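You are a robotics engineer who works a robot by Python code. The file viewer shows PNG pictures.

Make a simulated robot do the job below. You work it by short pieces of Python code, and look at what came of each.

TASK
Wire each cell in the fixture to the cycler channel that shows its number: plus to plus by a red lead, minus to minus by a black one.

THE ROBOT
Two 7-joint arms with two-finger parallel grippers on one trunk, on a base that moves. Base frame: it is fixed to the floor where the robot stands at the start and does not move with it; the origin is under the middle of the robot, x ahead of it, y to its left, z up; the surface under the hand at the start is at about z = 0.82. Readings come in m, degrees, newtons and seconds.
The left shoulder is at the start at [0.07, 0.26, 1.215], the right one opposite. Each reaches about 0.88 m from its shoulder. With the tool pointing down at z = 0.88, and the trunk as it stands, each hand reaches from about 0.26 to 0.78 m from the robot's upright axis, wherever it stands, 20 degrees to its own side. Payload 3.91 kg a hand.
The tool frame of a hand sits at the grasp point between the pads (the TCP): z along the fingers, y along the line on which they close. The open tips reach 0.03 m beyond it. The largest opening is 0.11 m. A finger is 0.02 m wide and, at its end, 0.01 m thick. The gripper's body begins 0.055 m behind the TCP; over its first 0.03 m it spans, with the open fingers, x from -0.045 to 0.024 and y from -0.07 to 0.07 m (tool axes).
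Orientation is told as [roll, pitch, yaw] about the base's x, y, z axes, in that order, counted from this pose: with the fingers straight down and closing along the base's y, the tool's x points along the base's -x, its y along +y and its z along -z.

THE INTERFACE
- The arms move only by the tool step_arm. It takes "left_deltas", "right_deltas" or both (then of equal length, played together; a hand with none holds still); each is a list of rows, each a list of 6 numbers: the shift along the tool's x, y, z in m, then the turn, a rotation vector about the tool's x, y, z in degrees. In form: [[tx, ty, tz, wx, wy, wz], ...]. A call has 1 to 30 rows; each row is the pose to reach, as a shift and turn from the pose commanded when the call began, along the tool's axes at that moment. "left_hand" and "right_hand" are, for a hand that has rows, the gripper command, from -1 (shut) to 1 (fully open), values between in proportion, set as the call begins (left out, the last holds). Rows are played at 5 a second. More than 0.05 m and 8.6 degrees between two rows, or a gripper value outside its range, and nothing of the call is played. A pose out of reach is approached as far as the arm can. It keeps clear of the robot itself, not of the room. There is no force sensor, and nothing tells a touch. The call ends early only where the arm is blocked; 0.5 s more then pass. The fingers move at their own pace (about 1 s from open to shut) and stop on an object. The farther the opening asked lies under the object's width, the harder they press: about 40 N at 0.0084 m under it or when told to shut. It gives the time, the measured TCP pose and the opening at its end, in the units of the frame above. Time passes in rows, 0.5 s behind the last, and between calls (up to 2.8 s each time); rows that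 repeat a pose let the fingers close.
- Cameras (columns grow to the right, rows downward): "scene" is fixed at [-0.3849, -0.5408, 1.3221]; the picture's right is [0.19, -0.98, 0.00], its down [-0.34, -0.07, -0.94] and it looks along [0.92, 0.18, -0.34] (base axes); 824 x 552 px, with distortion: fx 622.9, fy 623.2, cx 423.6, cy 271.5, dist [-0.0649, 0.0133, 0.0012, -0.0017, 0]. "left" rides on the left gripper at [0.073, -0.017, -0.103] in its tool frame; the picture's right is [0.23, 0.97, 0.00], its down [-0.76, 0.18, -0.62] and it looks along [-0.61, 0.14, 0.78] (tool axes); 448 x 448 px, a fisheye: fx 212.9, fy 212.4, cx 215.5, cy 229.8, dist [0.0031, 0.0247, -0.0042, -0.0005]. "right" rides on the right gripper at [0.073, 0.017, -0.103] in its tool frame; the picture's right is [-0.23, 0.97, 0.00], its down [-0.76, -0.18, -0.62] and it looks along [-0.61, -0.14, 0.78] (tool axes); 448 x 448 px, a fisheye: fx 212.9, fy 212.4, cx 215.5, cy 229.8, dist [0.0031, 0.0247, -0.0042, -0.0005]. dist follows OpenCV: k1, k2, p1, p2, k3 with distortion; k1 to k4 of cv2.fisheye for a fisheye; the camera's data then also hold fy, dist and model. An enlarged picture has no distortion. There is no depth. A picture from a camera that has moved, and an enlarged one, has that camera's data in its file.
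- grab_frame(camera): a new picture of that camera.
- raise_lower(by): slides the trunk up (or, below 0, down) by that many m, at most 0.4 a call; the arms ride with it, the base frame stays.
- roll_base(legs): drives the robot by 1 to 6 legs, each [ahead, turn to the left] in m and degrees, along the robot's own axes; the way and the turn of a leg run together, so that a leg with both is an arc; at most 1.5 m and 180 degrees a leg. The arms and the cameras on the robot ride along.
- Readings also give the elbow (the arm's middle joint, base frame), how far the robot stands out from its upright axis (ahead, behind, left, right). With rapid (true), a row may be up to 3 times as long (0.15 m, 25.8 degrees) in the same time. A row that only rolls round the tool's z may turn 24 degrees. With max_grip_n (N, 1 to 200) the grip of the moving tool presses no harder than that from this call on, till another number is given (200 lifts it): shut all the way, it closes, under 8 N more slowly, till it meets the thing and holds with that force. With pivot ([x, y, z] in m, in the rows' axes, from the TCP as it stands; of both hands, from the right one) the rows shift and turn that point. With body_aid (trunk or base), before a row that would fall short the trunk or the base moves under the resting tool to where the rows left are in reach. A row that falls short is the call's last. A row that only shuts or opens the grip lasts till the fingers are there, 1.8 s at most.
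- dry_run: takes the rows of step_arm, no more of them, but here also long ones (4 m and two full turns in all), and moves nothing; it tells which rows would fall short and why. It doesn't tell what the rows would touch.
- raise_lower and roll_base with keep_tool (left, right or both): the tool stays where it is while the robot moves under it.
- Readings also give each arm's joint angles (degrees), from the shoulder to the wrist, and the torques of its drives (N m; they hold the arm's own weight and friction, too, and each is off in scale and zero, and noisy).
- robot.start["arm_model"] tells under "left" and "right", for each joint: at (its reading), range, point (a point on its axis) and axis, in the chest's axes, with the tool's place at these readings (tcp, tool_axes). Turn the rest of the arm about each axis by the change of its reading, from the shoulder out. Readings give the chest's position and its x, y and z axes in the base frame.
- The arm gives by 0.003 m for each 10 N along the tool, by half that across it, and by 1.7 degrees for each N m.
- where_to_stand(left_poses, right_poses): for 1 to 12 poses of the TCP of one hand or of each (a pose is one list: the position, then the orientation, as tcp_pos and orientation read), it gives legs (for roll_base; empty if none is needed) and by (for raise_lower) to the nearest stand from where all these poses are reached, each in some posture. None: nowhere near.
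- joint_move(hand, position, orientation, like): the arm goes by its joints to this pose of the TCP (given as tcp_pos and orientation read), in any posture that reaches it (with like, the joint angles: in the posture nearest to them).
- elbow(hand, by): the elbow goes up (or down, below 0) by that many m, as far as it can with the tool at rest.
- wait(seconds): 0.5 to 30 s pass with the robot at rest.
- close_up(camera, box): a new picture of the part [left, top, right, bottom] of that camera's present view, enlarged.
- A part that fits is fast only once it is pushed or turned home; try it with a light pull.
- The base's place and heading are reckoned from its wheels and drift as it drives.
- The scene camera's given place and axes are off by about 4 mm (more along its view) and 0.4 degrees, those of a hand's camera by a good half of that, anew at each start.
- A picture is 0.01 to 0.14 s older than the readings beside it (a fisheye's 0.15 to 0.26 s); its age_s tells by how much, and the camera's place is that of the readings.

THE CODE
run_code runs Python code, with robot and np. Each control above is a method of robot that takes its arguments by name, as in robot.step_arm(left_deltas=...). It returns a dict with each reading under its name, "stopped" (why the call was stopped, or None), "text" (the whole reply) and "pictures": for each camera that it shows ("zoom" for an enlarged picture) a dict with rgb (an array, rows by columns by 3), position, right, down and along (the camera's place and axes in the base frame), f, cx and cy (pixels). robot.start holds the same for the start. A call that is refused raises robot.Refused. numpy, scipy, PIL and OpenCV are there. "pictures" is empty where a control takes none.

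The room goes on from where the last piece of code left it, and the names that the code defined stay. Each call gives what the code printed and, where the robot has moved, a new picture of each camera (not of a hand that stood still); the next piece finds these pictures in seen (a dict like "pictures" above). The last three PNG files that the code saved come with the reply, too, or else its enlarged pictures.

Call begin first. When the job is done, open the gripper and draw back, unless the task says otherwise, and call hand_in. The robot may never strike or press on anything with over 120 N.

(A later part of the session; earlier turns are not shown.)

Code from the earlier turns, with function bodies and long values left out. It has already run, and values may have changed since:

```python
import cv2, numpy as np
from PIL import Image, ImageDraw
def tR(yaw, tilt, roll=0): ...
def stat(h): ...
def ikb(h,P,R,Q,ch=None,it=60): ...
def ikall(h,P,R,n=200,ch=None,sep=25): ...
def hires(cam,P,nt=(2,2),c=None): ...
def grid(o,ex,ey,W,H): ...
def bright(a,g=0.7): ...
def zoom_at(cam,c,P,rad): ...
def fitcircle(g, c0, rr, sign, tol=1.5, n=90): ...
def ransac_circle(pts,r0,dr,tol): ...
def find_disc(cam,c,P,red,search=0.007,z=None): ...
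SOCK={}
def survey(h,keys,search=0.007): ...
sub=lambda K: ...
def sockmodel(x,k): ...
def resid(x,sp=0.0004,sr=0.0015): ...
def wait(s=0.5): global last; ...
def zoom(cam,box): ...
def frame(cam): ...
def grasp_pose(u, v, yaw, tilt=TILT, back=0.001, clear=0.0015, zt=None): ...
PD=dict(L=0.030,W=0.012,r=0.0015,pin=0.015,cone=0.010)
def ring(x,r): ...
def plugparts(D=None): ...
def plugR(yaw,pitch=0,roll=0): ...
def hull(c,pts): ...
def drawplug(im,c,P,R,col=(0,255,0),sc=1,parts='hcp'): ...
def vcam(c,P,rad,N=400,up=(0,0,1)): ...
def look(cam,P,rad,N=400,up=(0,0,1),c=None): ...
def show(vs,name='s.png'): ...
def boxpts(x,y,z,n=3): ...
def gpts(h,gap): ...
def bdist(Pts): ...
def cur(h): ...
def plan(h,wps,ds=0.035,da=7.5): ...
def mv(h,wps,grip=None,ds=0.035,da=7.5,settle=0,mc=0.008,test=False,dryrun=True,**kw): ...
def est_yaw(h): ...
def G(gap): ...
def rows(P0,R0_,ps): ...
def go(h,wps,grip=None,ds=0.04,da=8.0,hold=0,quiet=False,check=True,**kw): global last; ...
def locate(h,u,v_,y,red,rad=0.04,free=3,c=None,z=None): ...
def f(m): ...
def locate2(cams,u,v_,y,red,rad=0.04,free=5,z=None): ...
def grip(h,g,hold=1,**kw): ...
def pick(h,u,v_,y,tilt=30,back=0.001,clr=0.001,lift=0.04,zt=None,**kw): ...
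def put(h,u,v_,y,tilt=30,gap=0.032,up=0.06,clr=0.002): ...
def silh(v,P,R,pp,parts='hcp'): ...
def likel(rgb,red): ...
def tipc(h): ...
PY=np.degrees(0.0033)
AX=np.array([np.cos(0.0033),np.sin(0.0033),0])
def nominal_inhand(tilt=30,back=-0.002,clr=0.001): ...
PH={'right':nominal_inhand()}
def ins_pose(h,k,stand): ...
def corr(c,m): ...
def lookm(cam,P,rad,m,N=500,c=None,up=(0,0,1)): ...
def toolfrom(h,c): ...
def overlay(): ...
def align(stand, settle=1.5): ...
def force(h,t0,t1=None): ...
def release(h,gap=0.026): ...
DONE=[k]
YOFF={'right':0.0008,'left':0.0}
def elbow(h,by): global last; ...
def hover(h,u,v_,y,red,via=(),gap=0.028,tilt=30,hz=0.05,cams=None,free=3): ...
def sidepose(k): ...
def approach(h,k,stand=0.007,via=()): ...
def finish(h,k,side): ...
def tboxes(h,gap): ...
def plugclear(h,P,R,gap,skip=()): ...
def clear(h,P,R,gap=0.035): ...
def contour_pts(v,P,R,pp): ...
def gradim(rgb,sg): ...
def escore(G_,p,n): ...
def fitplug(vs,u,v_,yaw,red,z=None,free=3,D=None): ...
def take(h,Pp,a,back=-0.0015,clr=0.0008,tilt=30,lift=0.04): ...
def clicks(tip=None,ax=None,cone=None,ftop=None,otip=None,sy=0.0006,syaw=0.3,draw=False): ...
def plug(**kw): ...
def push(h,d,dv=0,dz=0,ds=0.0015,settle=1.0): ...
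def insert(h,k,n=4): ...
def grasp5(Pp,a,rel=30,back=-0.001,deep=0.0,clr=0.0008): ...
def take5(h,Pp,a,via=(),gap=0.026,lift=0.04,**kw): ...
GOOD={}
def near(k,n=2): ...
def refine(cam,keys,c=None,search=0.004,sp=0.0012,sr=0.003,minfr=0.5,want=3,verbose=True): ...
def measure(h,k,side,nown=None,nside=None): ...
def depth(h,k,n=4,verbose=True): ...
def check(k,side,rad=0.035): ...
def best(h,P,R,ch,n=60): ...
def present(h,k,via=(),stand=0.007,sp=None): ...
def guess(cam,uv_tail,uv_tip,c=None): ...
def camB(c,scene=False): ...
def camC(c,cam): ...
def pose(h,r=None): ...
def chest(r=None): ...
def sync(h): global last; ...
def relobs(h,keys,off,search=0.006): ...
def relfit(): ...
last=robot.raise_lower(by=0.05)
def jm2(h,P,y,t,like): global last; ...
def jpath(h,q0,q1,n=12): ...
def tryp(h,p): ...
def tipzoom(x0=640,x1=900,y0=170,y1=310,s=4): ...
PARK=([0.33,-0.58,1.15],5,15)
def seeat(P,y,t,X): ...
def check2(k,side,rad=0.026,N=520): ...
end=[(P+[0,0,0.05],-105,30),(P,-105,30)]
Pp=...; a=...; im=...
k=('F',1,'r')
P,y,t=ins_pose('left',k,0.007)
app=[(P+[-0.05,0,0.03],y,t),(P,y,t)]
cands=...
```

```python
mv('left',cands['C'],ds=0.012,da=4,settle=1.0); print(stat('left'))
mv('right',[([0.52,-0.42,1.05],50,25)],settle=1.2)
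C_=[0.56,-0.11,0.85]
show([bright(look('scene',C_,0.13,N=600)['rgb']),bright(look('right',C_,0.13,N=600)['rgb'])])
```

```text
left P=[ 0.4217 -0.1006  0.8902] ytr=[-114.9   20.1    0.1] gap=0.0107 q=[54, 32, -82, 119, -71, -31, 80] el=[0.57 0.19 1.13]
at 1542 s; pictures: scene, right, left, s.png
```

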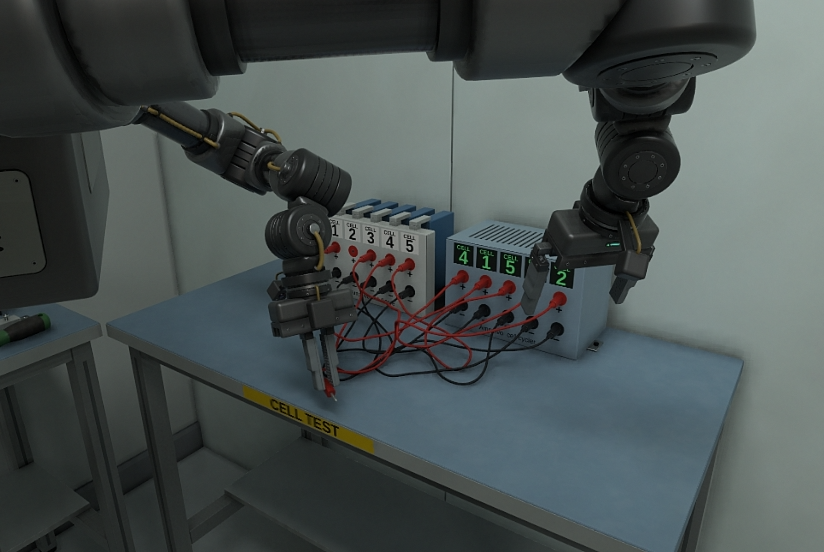

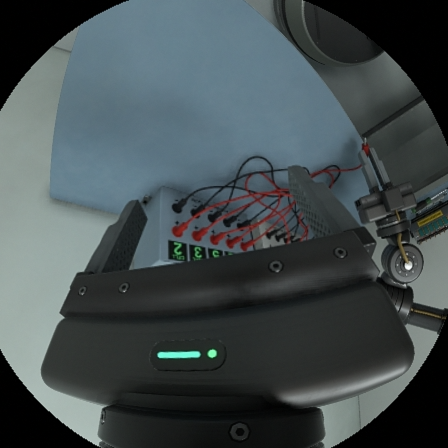

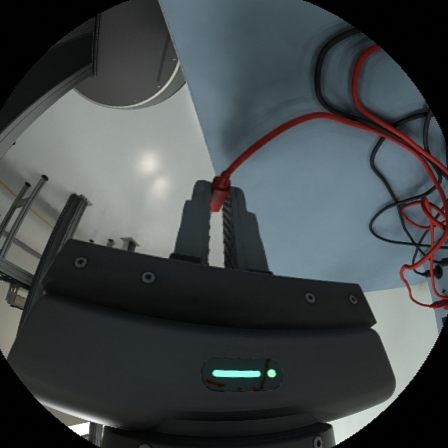

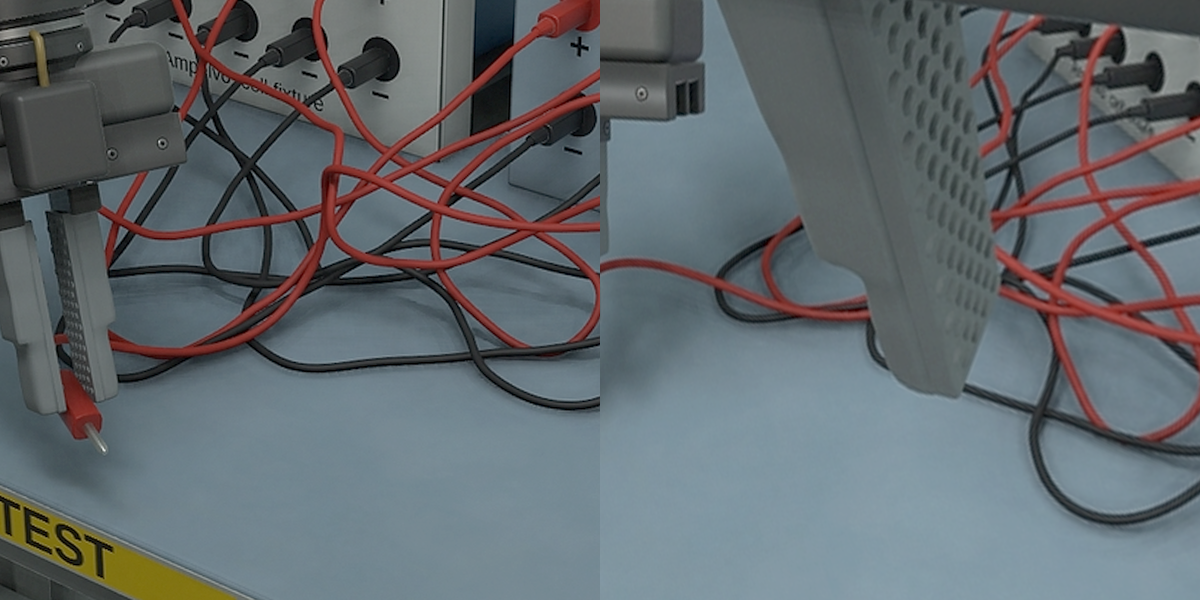

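```python
cands=dict(
A=[([0.46,-0.01,0.94],-110,22),([0.56,0.04,1.02],-70,30),([0.65,0.10,1.0],-20,35)],
B=[([0.46,-0.01,0.94],-110,22),([0.56,0.03,1.02],-70,30),([0.68,0.11,0.99],-25,40)])
for n,p in cands.items(): print(n); tryp('left',p); tryp('left',p+app+[(P+[0.026,0,0],y,t)])
for q,el,mg in ikall('left',P,tR(y,t))[:12]: print('   ',q.round(0),el.round(2),round(mg,1))
```

```text
A
ok [0.0672 0.0839 0.0496]
DRY 23 left hand would fall short: row 20 (row 20: joint 5, 7 at its end (1 is at the shoulder); short by 0.011 m and 8.0 degrees; another posture of the arm reaches the last pose; with body_aid the robot looks for a place from which the rows are in reach)
B
ok [0.0449 0.0521 0.0496]
DRY 24 left hand would fall short: row 21 (row 21: joint 5, 7 at its end (1 is at the shoulder); short by 0.007 m and 6.0 degrees; another posture of the arm reaches the last pose; with body_aid the robot looks for a place from which the rows are in reach)
    [  8.  10.  18. 115.  -0. -97.  15.] [0.36 0.21 0.96] 18.5
    [ 12.   4.  30. 114. -27. -97.  27.] [0.35 0.16 0.96] 18.0
    [  7.  20.   1. 114.  35. -97.  -1.] [0.38 0.26 0.98] 17.6
    [ 18.  -2.  42. 113. -53. -99.  38.] [0.37 0.12 0.97] 16.3
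    [  10.   28.  -12.  113.   61. -100.  -12.] [0.41 0.28 1.  ] 15.5
    [  97.  -10.  134.  114.   33.  -37. -150.] [ 0.54 -0.05  1.35] 13.2
    [ 57.  63. -73. 111. -74. -47. 162.] [0.56 0.37 1.23] 9.5
    [  77.   62. -102.  112.  -63.  -44.  167.] [0.58 0.35 1.28] 5.4
    [  27.   -7.   58.  111.  -81. -103.   49.] [0.4  0.07 1.  ] 2.7
    [  79.  -20.  105.  113.   57.  -42. -140.] [ 0.49 -0.09  1.25] 2.5
    [  57.  -21.   73.  111.   81.  -50. -131.] [ 0.45 -0.07  1.14] 1.9
    [  97.   57. -132.  113.  -51.  -40.  172.] [0.6  0.32 1.33] 0.0
at 1542 s; pictures: scene
```

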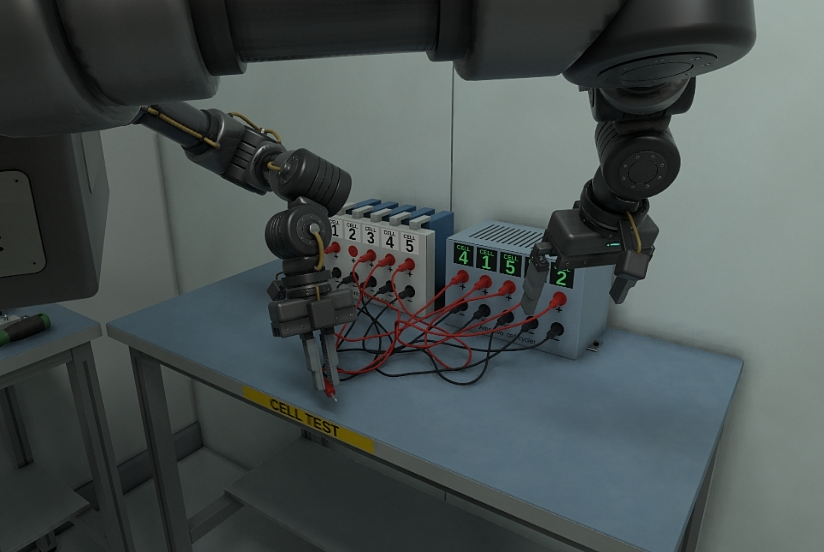

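```python
mv('left',cands['B'][:2],ds=0.015,da=5,settle=1.0); print(stat('left'))
cp,cR=chest(); print(cp,last['trunk travel left (down, up)'])
for dz in (0,0.04,0.07):
    for PP in (P+[-0.05,0,0.03],P+[-0.02,0,0],P):
        Q,e,el,mg=ikb('left',PP,tR(y,t),[[57,63,-73,111,-74,-47,162],[45,60,-55,111,-74,-47,150],[70,63,-95,111,-64,-47,162]],(cp+[0,0,dz],cR))
        print(dz,PP.round(2),e.round(3),mg.round(0))
show([bright(look('scene',[0.62,-0.1,0.9],0.25,N=700)['rgb'])])
```

```text
left P=[0.5587 0.0304 1.0201] ytr=[-69.8  30.    0.2] gap=0.0107 q=[58, 67, -68, 137, -65, -27, 110] el=[0.56 0.39 1.25]
[ 0.0503 -0.0008  1.3259] [-0.838, 0.102]
0 [0.66 0.13 0.98] [0.019 0.019 0.019] [0. 0. 0.]
0 [0.69 0.13 0.95] [0. 0. 0.] [4. 0. 1.]
0 [0.71 0.13 0.95] [0. 0. 0.] [9. 3. 7.]
0.04 [0.66 0.13 0.98] [0.004 0.004 0.004] [0. 0. 0.]
0.04 [0.69 0.13 0.95] [0. 0. 0.] [13. 11.  9.]
0.04 [0.71 0.13 0.95] [0. 0. 0.] [18. 14. 13.]
0.07 [0.66 0.13 0.98] [0. 0. 0.] [4. 5. 1.]
0.07 [0.69 0.13 0.95] [0. 0. 0.] [20. 21. 15.]
0.07 [0.71 0.13 0.95] [0. 0. 0.] [24. 24. 18.]
at 1546 s; pictures: scene, left, s.png
```

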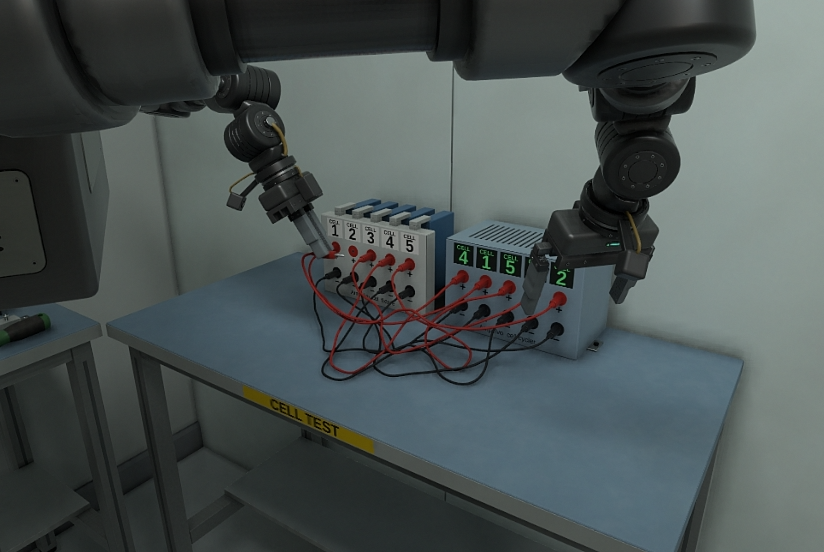

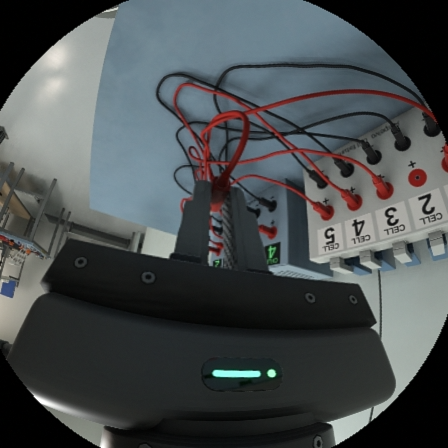

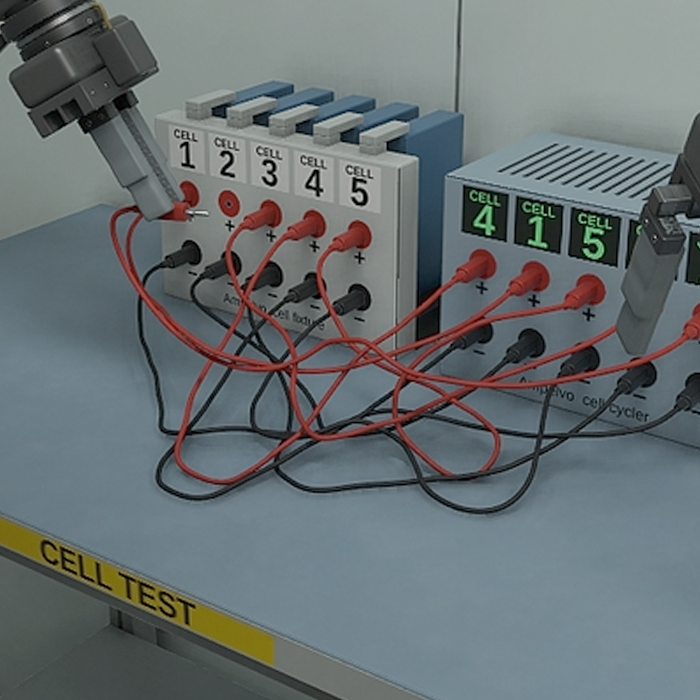

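```python
last=robot.raise_lower(by=0.06,keep_tool='left'); print(last['stopped'],last['chest position']); print(stat('left'))
sync('left'); sync('right'); print(stat('left'))
via=[([0.64,0.09,1.01],-40,35),([0.68,0.125,0.985],-14,34),(P+[-0.022,0,0.006],y-2,t),(P,y,t)]
tryp('left',via+[(P+[0.026,0,0],y,t)])
```

```text
None [0.0459, -0.0185, 1.3857]
left P=[0.56   0.0319 1.0198] ytr=[-69.8  30.    0.2] gap=0.0107 q=[49, 66, -72, 130, -52, -32, 96] el=[0.54 0.39 1.28]
left P=[0.5602 0.0323 1.0194] ytr=[-69.9  30.    0.2] gap=0.0107 q=[50, 66, -72, 131, -53, -32, 97] el=[0.55 0.39 1.27]
ok [0.0176 0.0038 0.1002]
at 1549 s; pictures: scene, right
```

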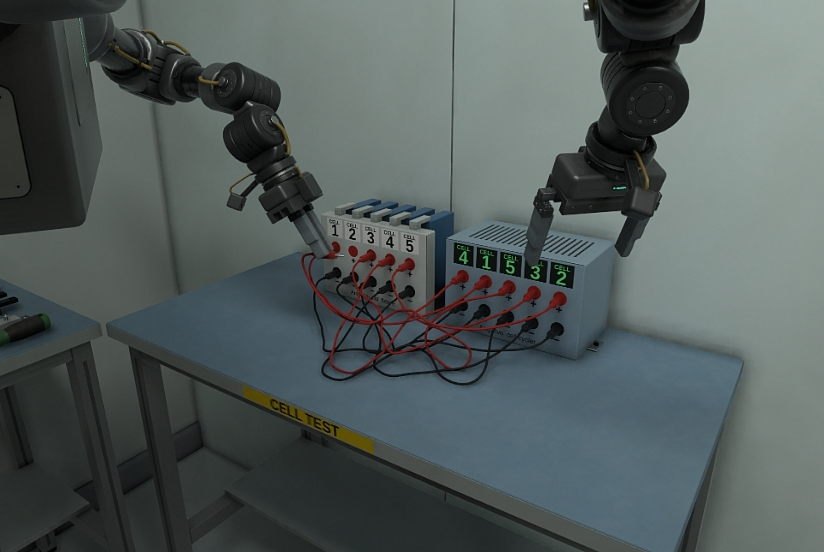

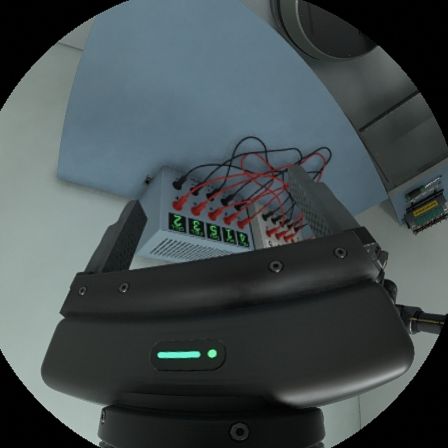

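```python
mv('left',via[:3],ds=0.018,da=5); mv('left',via[3:],ds=0.008,settle=1.0,dryrun=False); print(stat('left'))
for w in [([0.63,-0.08,1.03],60,46),([0.62,-0.09,1.03],56,48),([0.61,-0.10,1.04],54,46)]:
    if tryp('right',[([0.56,-0.25,1.07],52,35),w]): mv('right',[([0.56,-0.25,1.07],52,35),w],grip=1,settle=1.5); break
print(stat('right')); measure('left',k,'right'); tipzoom()
```

```text
left P=[0.7096 0.1303 0.9519] ytr=[ 0.2 29.9  0. ] gap=0.0107 q=[47, 61, -70, 105, -61, -51, 150] el=[0.55 0.37 1.25]
ok [0.0799 0.0661 0.1807]
right P=[ 0.6304 -0.083   1.0301] ytr=[59.9 46.   0.2] gap=0.1098 q=[76, -12, -103, 55, -32, 13, 70] el=[ 0.33 -0.35  1.29]
left discs ['F2r', 'F3r', 'F1k'] corr [ 0.6  1.1 -0.2 -0.7  0.6 -1.2] res 0.1
right discs ['F1r', 'F2r', 'F3r'] corr [-0.6  0.5 -0.5 -0.5  0.  -0.7] res 0.2
tool-cmd [ 0.8  1.2 -0.1] [ 0.19 29.95  0.06] tip-sock [-6.2  1.2 -0.1]
at 1560 s; pictures: scene, right, left, s.png, tz.png
```

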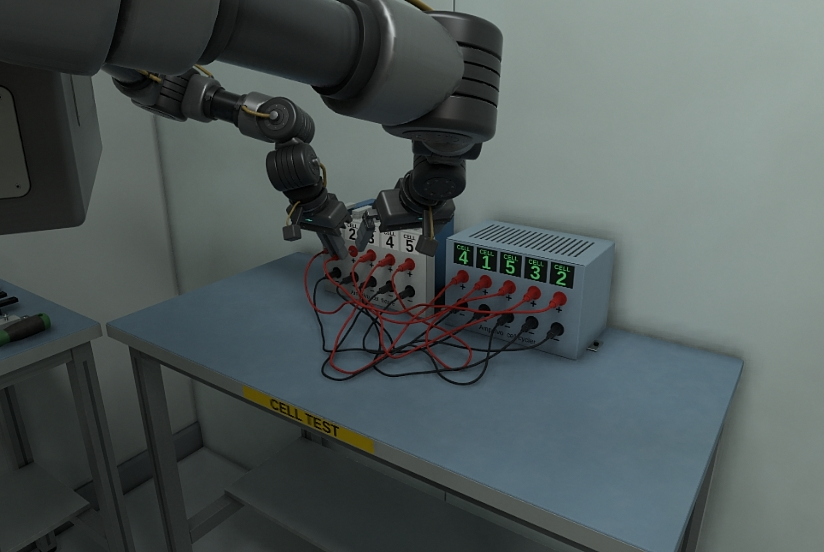

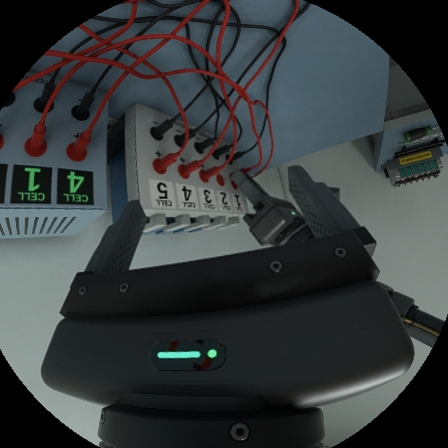

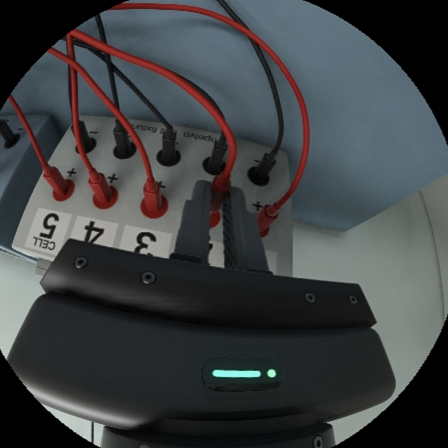

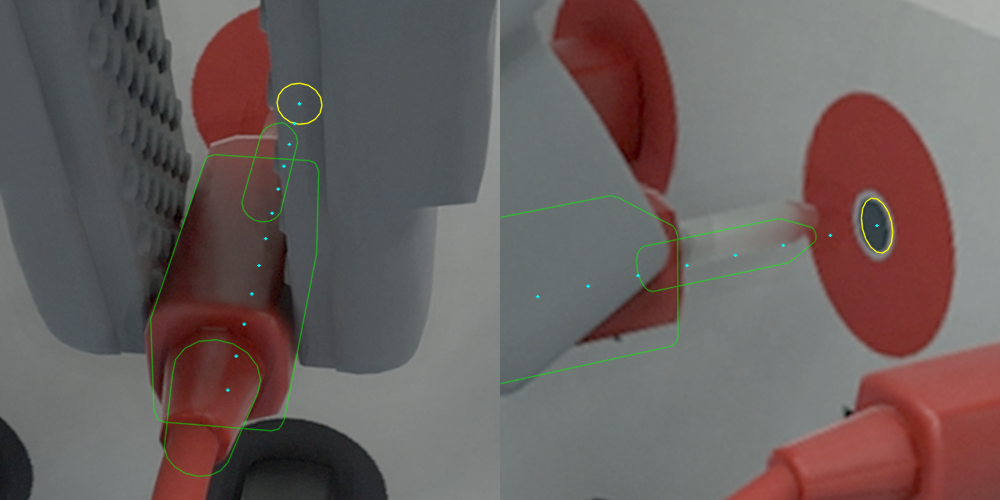

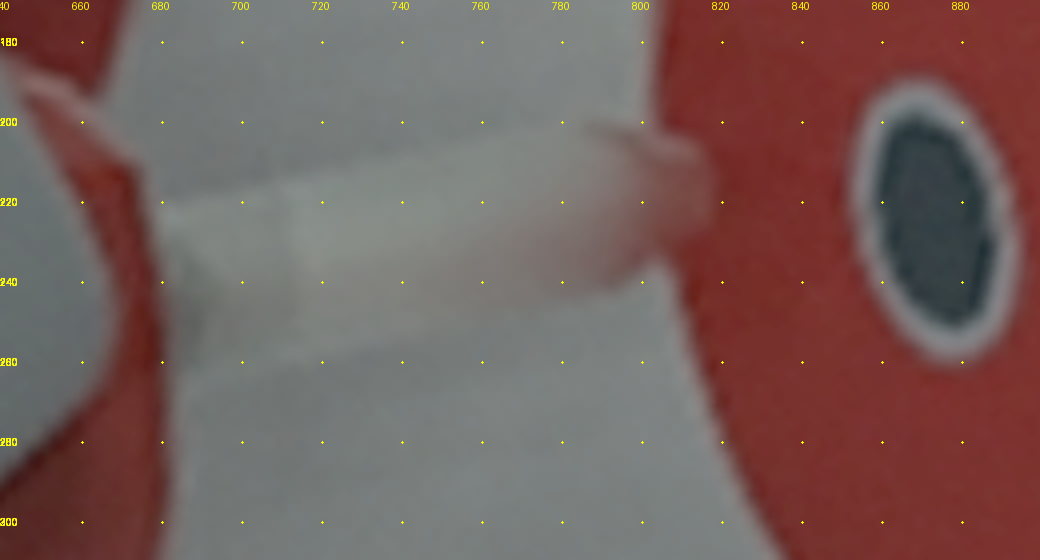

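```python
plug(tip=(817,216),ax=(695,240),cone=(192,438),ftop=137)
```

```text
dx [-1.13  0.33 -0.57  1.03 -0.08] res [-0.4 -0.5 -0.8  0.4 -0.2 -0.5  0.6 -0.2 -0.1  0.1 -0.3] p [-0.1  0.9 29.3]
tip-sock [-5.5   1.49  1.54] yaw,pitch [0.1 1. ]
tip mm [[-2.0, -0.4, 0.3], [5.6, 0.8, -0.3], [10.5, 0.8, -0.3], [18.0, 0.7, -0.3], [17.9, 0.7, -0.4], [18.0, 0.6, -0.4]] lag [2.2 4.3 6. ]
seated 18.0, after light pull 17.9 (pull 1.0 mm)
at 1581 s; pictures: scene, left, s.png
```

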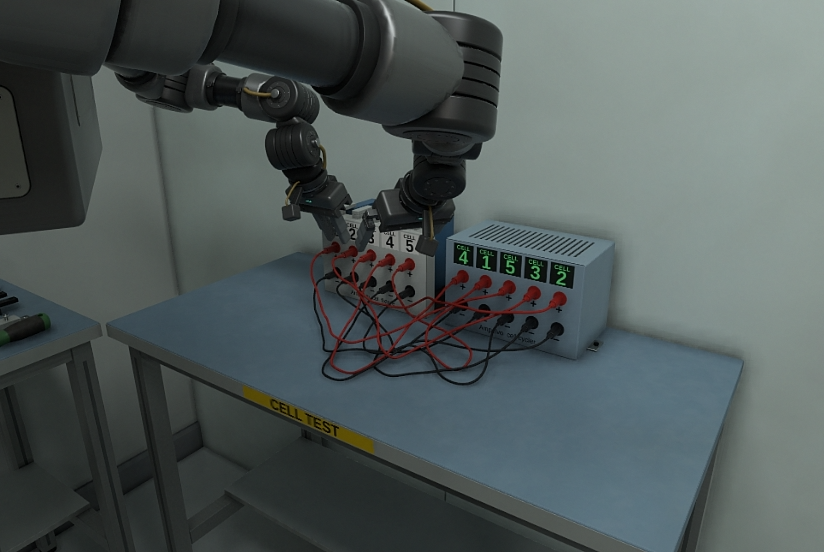

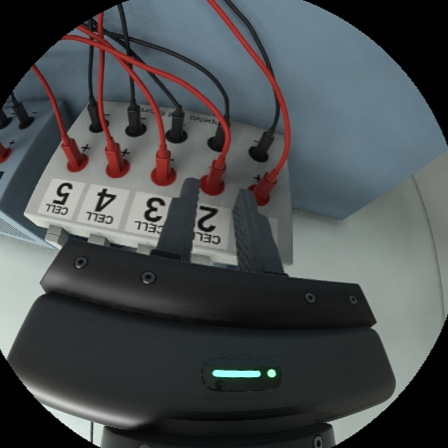

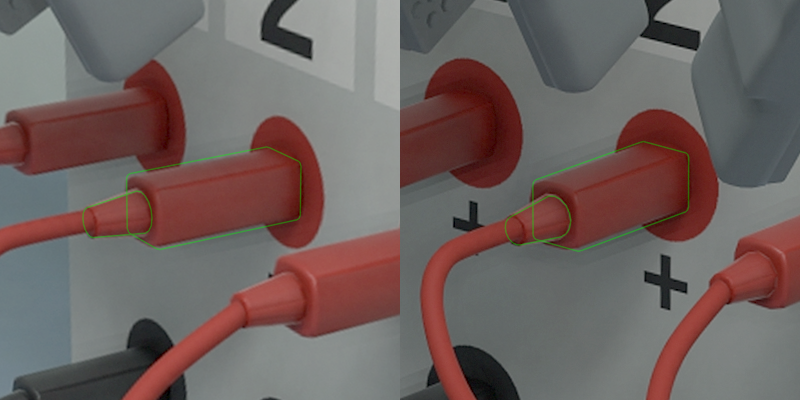

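```python
mv('left',[([0.68,0.18,1.03],-25,33),([0.60,0.30,1.10],-50,30)],grip=1,settle=1.0); print(stat('left'),len(DONE),len(set(DONE)))
def fine(k,side,c,N=400,rad=0.024):
    m=refine(side,near(k)[:7],c,verbose=False,want=3)
    v=lookm(side,SOCK[k]-AX*0.017,rad,m,c=c,N=N); im=bright(v['rgb'],0.6); raw=im.copy()
    drawplug(im,v,SOCK[k]-AX*PD['L']/2,plugR(PY),parts='hc'); im=(0.4*im+0.6*raw).astype(np.uint8)
    cv2.putText(im,''.join(map(str,k))+' n%d'%len(GOOD[side]),(4,16),0,0.55,(255,255,0),1,cv2.LINE_AA); return im
def sheet(keys,side,name,cols=3):
    c=frame(side); ims=[fine(k,side,c) for k in keys]
    while len(ims)%cols: ims.append(np.zeros_like(ims[0]))
    Image.fromarray(np.vstack([np.hstack(ims[i:i+cols]) for i in range(0,len(ims),cols)])).save(name)
sheet([('F',i,'r') for i in range(5)],'right','Fr.png'); sheet([('F',i,'k') for i in range(5)],'right','Fk.png')
```

```text
left P=[0.6014 0.2993 1.1007] ytr=[-49.7  30.1  -0.2] gap=0.1101 q=[40, 112, -76, 127, -23, -3, 85] el=[0.38 0.53 1.47] 20 20
at 1584 s; pictures: scene, left, Fr.png, Fk.png
```

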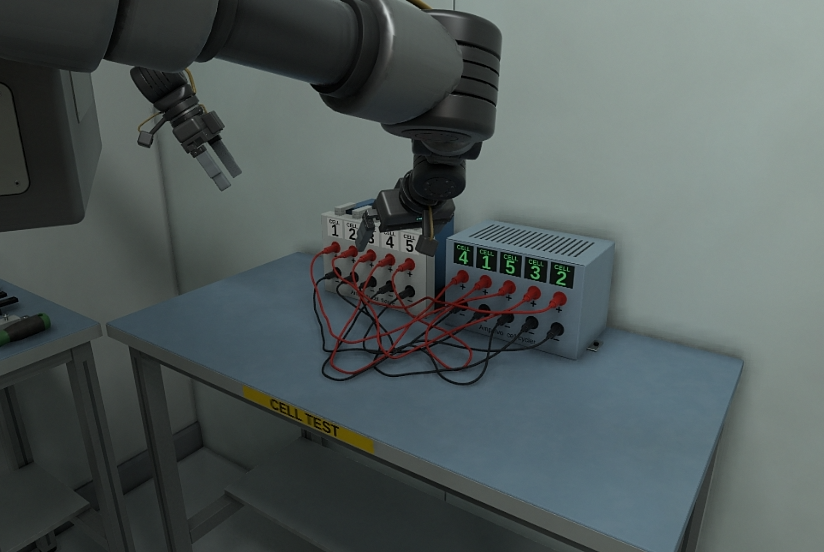

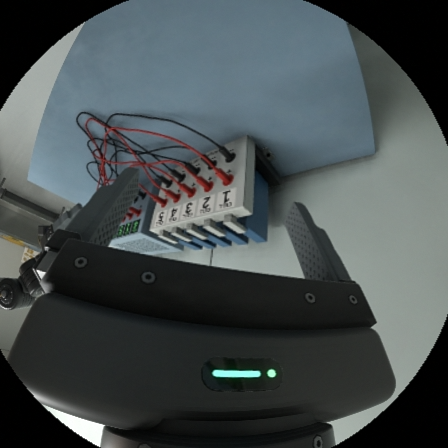

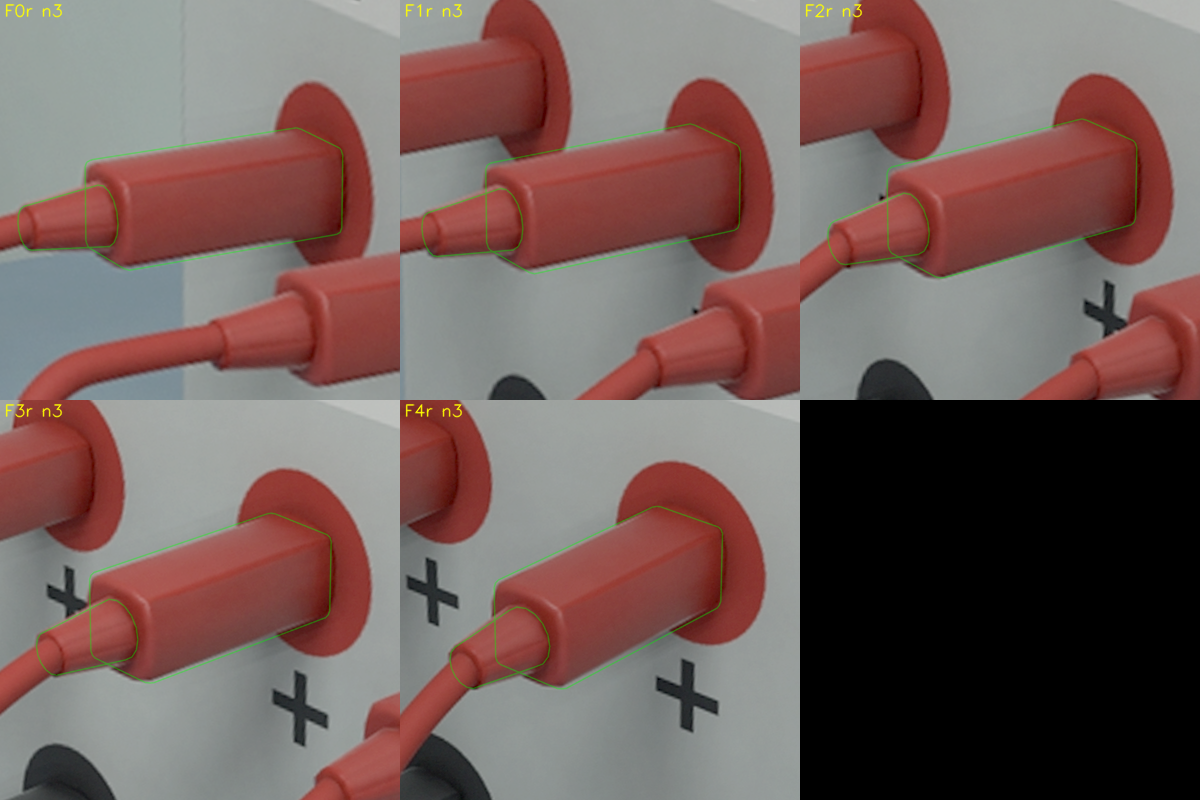

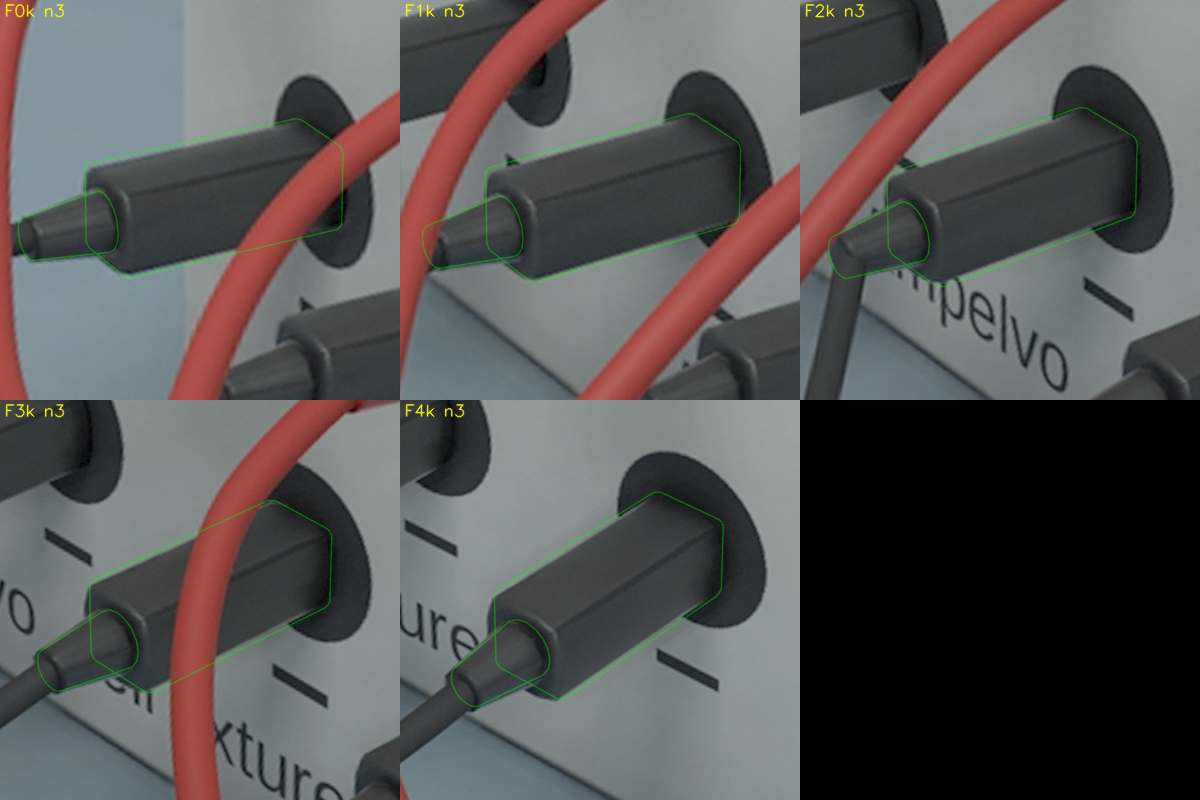

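```python
mv('right',[([0.56,-0.30,1.07],52,35)])
mv('left',[([0.64,0.20,1.0],-62,35)],settle=1.5); print(stat('left'))
sheet([('F',i,'k') for i in range(5)]+[('F',4,'r')],'left','Fk.png')
```

```text
left P=[0.6413 0.2009 0.9992] ytr=[-62.   35.1  -0.1] gap=0.1101 q=[38, 90, -77, 115, -18, -7, 72] el=[0.46 0.49 1.36]
at 1589 s; pictures: scene, right, left, Fk.png
```

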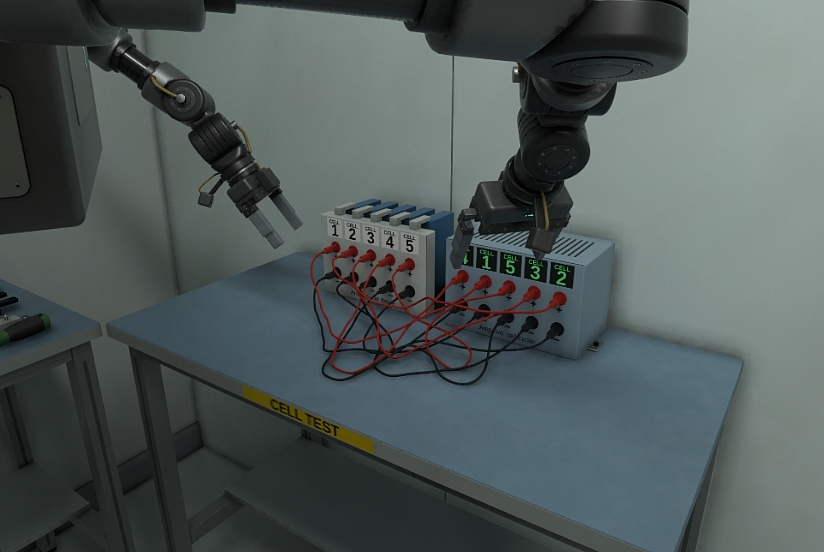

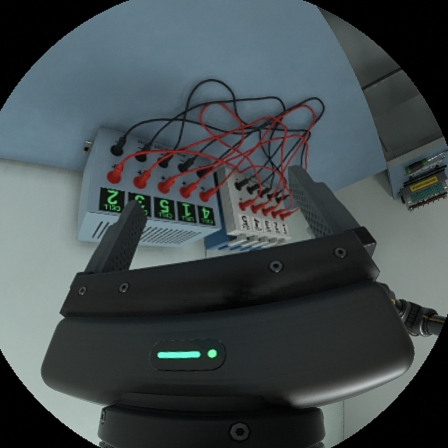

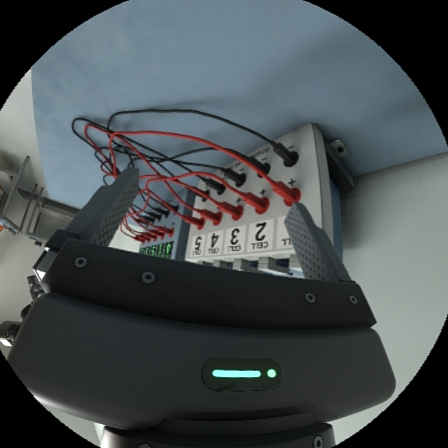

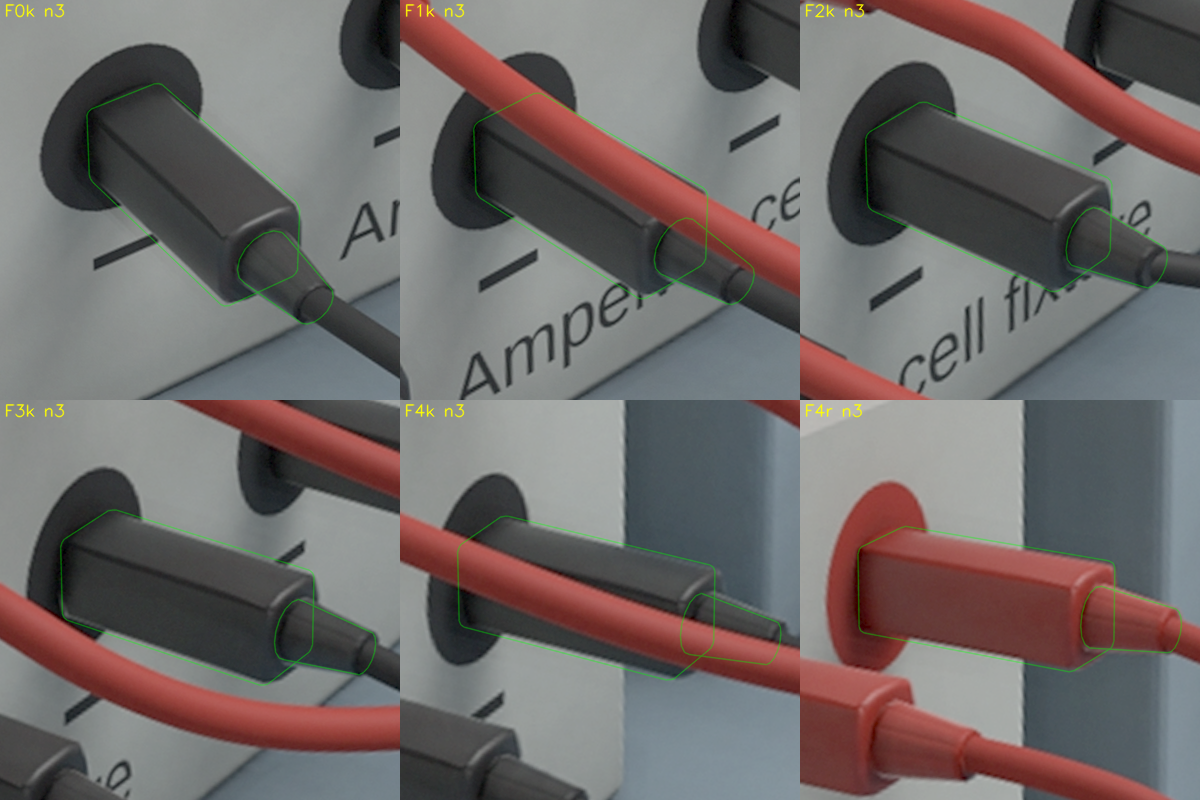

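```python
mv('left',[([0.60,0.28,1.08],-55,32)])
mv('right',[([0.61,-0.41,1.01],58,32)],settle=1.5); print(stat('right'))
sheet([('C',i,'r') for i in range(5)],'right','Cr.png'); sheet([('C',i,'k') for i in range(5)],'right','Ck.png')
```

```text
right P=[ 0.6071 -0.4113  1.0092] ytr=[58.  32.3  0.2] gap=0.1098 q=[82, 1, -120, 33, -40, 43, 52] el=[ 0.3  -0.44  1.31]
at 1593 s; pictures: scene, right, left, Cr.png, Ck.png
```

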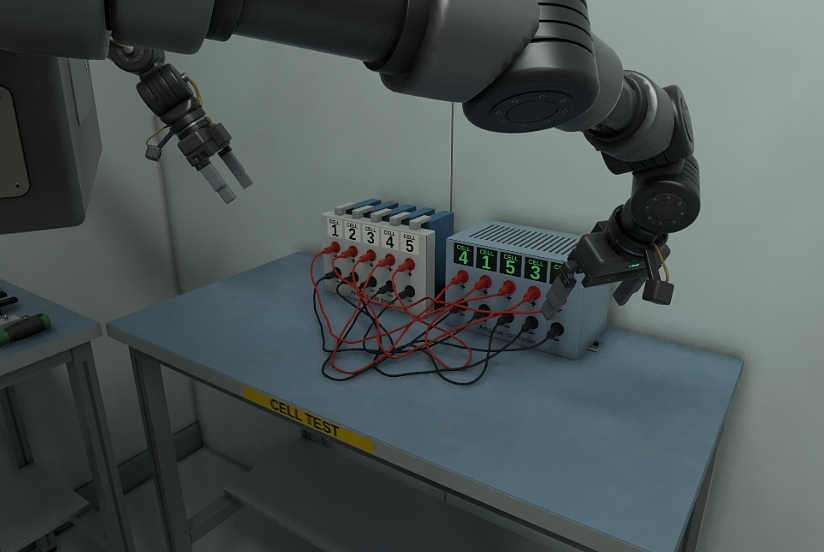

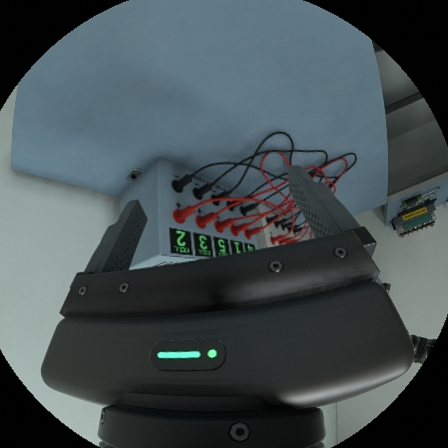

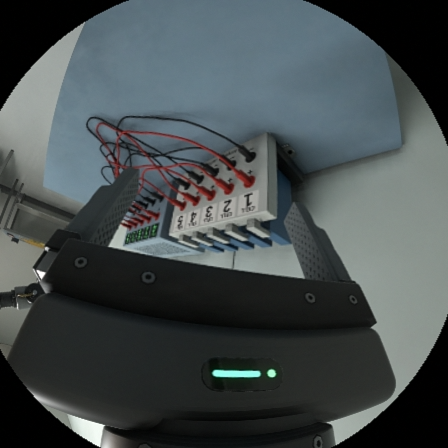

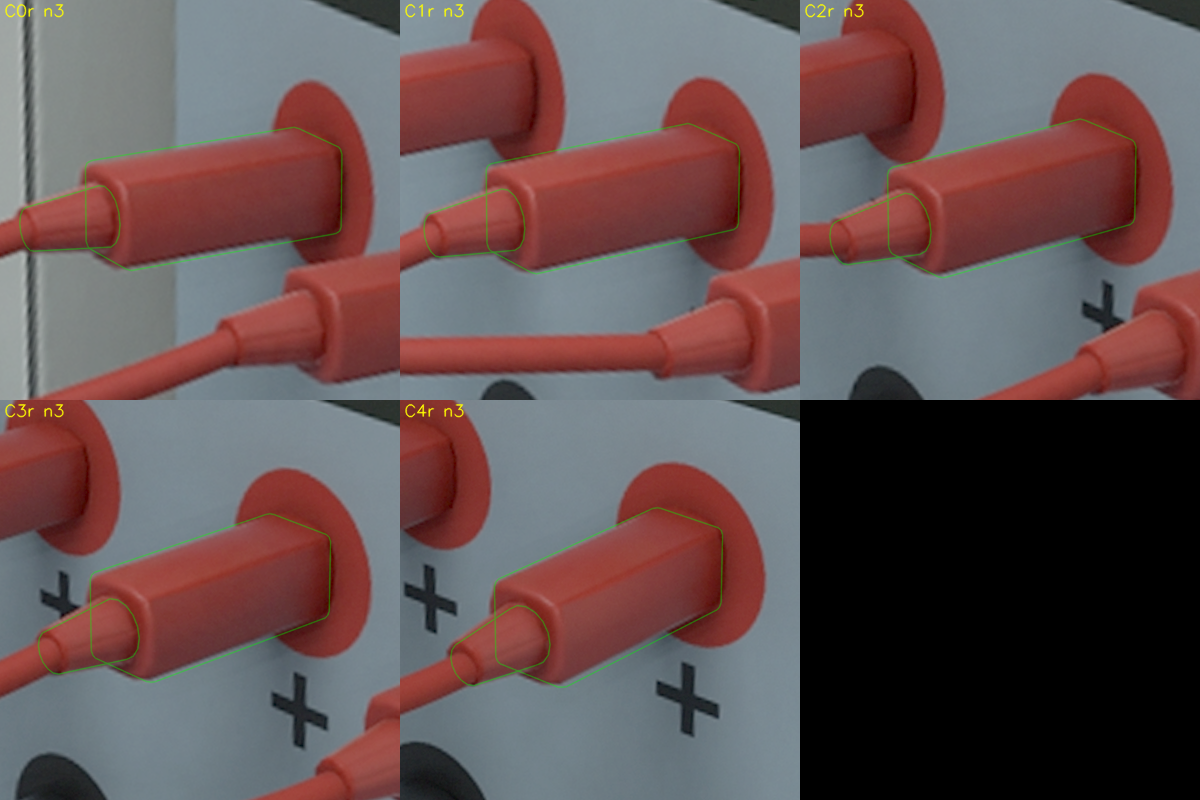

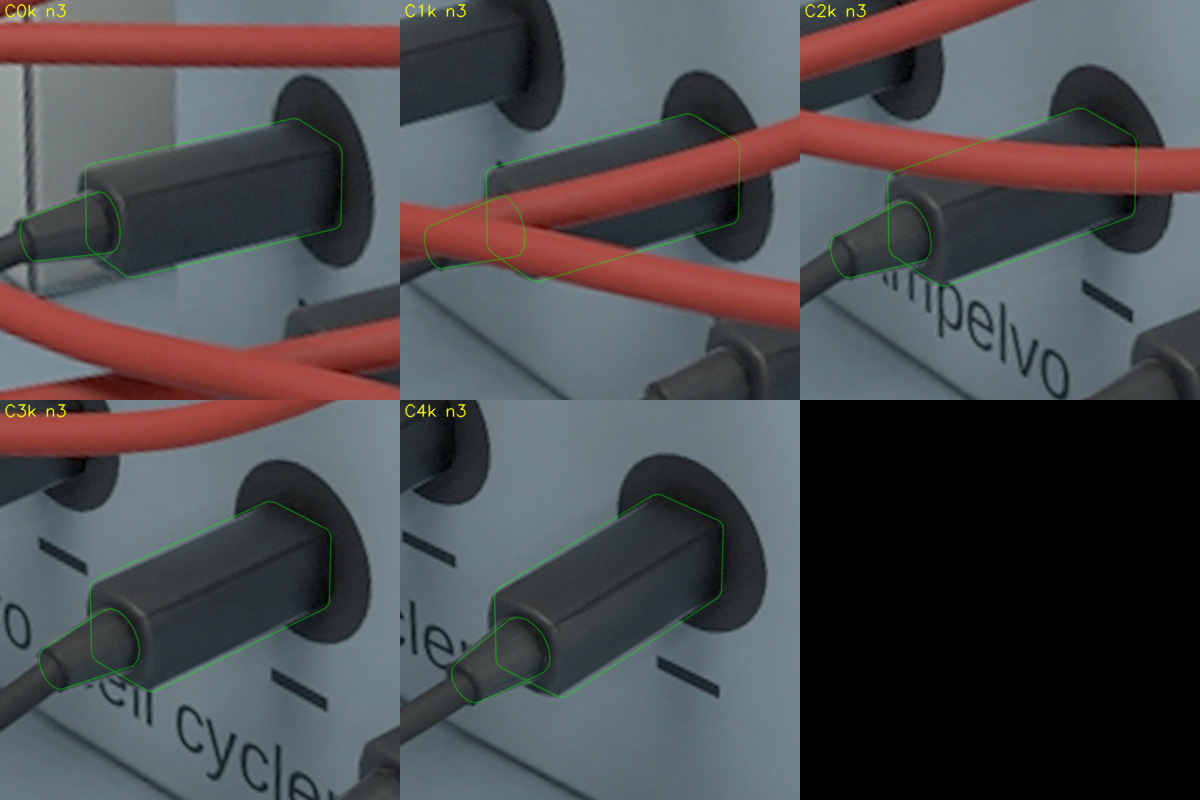

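```python
mv('right',[([0.50,-0.52,1.10],30,20),PARK])
mv('left',[([0.62,0.0,1.08],-48,40),([0.645,-0.24,1.06],-38,46)]); print(stat('left'))
last=robot.raise_lower(by=-0.05,keep_tool='left'); print(last['stopped'],last['chest position'])
sync('left'); sync('right'); elbow('left',-0.22)
```

```text
left P=[ 0.6454 -0.2378  1.0595] ytr=[-37.9  46.1   0.1] gap=0.1101 q=[63, 23, -73, 97, -61, -62, 129] el=[0.59 0.12 1.23]
None [0.0469, -0.0193, 1.3323]
left P=[ 0.6431 -0.2402  1.059 ] ytr=[-38.  46.   0.] gap=0.1101 q=[62, 19, -58, 99, -84, -64, 137] el=[0.58 0.09 1.17] None
at 1604 s; pictures: scene, right, left
```

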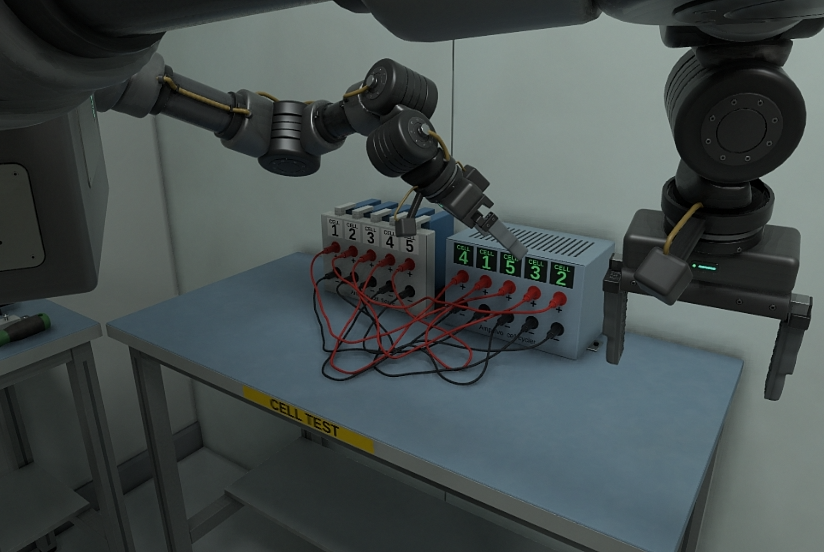

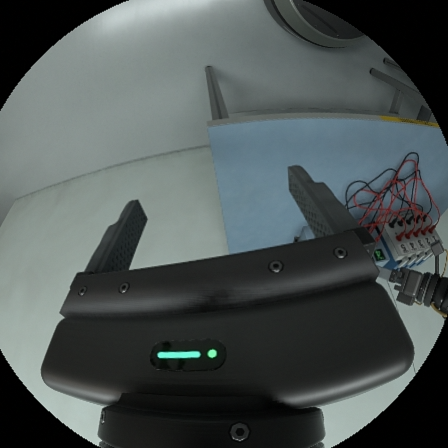

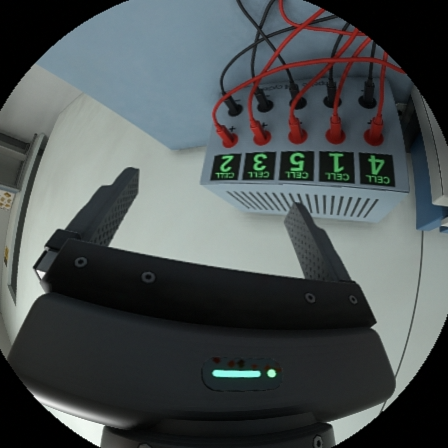

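```python
mv('left',[([0.66,-0.27,1.01],-35,49)],grip=G(0.026)); elbow('left',-0.12)
def regrip_pose(k,tilt=31,back=0.002):
    p,Rp=nominal_inhand(tilt,back,0.0); PH['left']=(p+[0,YOFF['left'],0],Rp)
    return ins_pose('left',k,-0.017)
def without(ks,f):
    global DONE
    keep=list(DONE); DONE[:]=[x for x in DONE if x not in ks]
    try: return f()
    finally: DONE[:]=keep
for k in [('C',0,'r'),('C',0,'k'),('C',4,'k'),('F',4,'k'),('F',3,'k')]:
    P,y,t=regrip_pose(k); R=tR(y,t); kr=(k[0],k[1],'r')
    hs=np.array([SOCK[kr]-AX*s+[0,0,dz] for s in np.linspace(0,0.03,7) for dz in(-.006,.006)]); Q=(hs-P)@R
    print(k,P.round(3),np.round(without([k,kr],lambda:clear('left',P,R,0.026)),4),'red housing in tool x,z',Q[-2].round(3),Q[-1].round(3))
print(tboxes('left',0.011))
```

```text
left P=[ 0.6602 -0.2691  1.0092] ytr=[-35.   49.    0.1] gap=0.0256 q=[38, 13, -45, 94, -12, -76, 56] el=[0.49 0.11 1.05] None
('C', 0, 'r') [ 0.731 -0.125  0.951] [0.0152 0.0082 0.0993] red housing in tool x,z [0.014 0.001 0.028] [0.008 0.001 0.018]
('C', 0, 'k') [ 0.731 -0.125  0.896] [0.0114 0.0082 0.0443] red housing in tool x,z [-0.014  0.001 -0.019] [-0.021  0.001 -0.029]
('C', 4, 'k') [ 0.731 -0.309  0.896] [0.0126 0.0076 0.0443] red housing in tool x,z [-0.014  0.001 -0.019] [-0.021  0.001 -0.029]
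('F', 4, 'k') [ 0.73  -0.009  0.896] [0.0126 0.0084 0.0442] red housing in tool x,z [-0.014  0.001 -0.019] [-0.021  0.001 -0.029]
('F', 3, 'k') [0.73  0.037 0.896] [0.0114 0.0086 0.0442] red housing in tool x,z [-0.014  0.001 -0.019] [-0.021  0.001 -0.029]
[((-0.01, 0.01), (0.0055, 0.0165), (0.005, 0.03)), ((-0.01, 0.01), (-0.0165, -0.0055), (0.005, 0.03)), ((-0.011, 0.011), (0.0055, 0.0235), (-0.055, 0.01)), ((-0.011, 0.011), (-0.0235, -0.0055), (-0.055, 0.01)), ((-0.045, 0.024), (-0.07, 0.07), (-0.085, -0.055)), ((-0.048, 0.035), (-0.072, 0.072), (-0.12, -0.085)), ((0.055, 0.1), (-0.039, 0.0049999999999999975), (-0.14, -0.09))]
at 1606 s; pictures: scene, left
```

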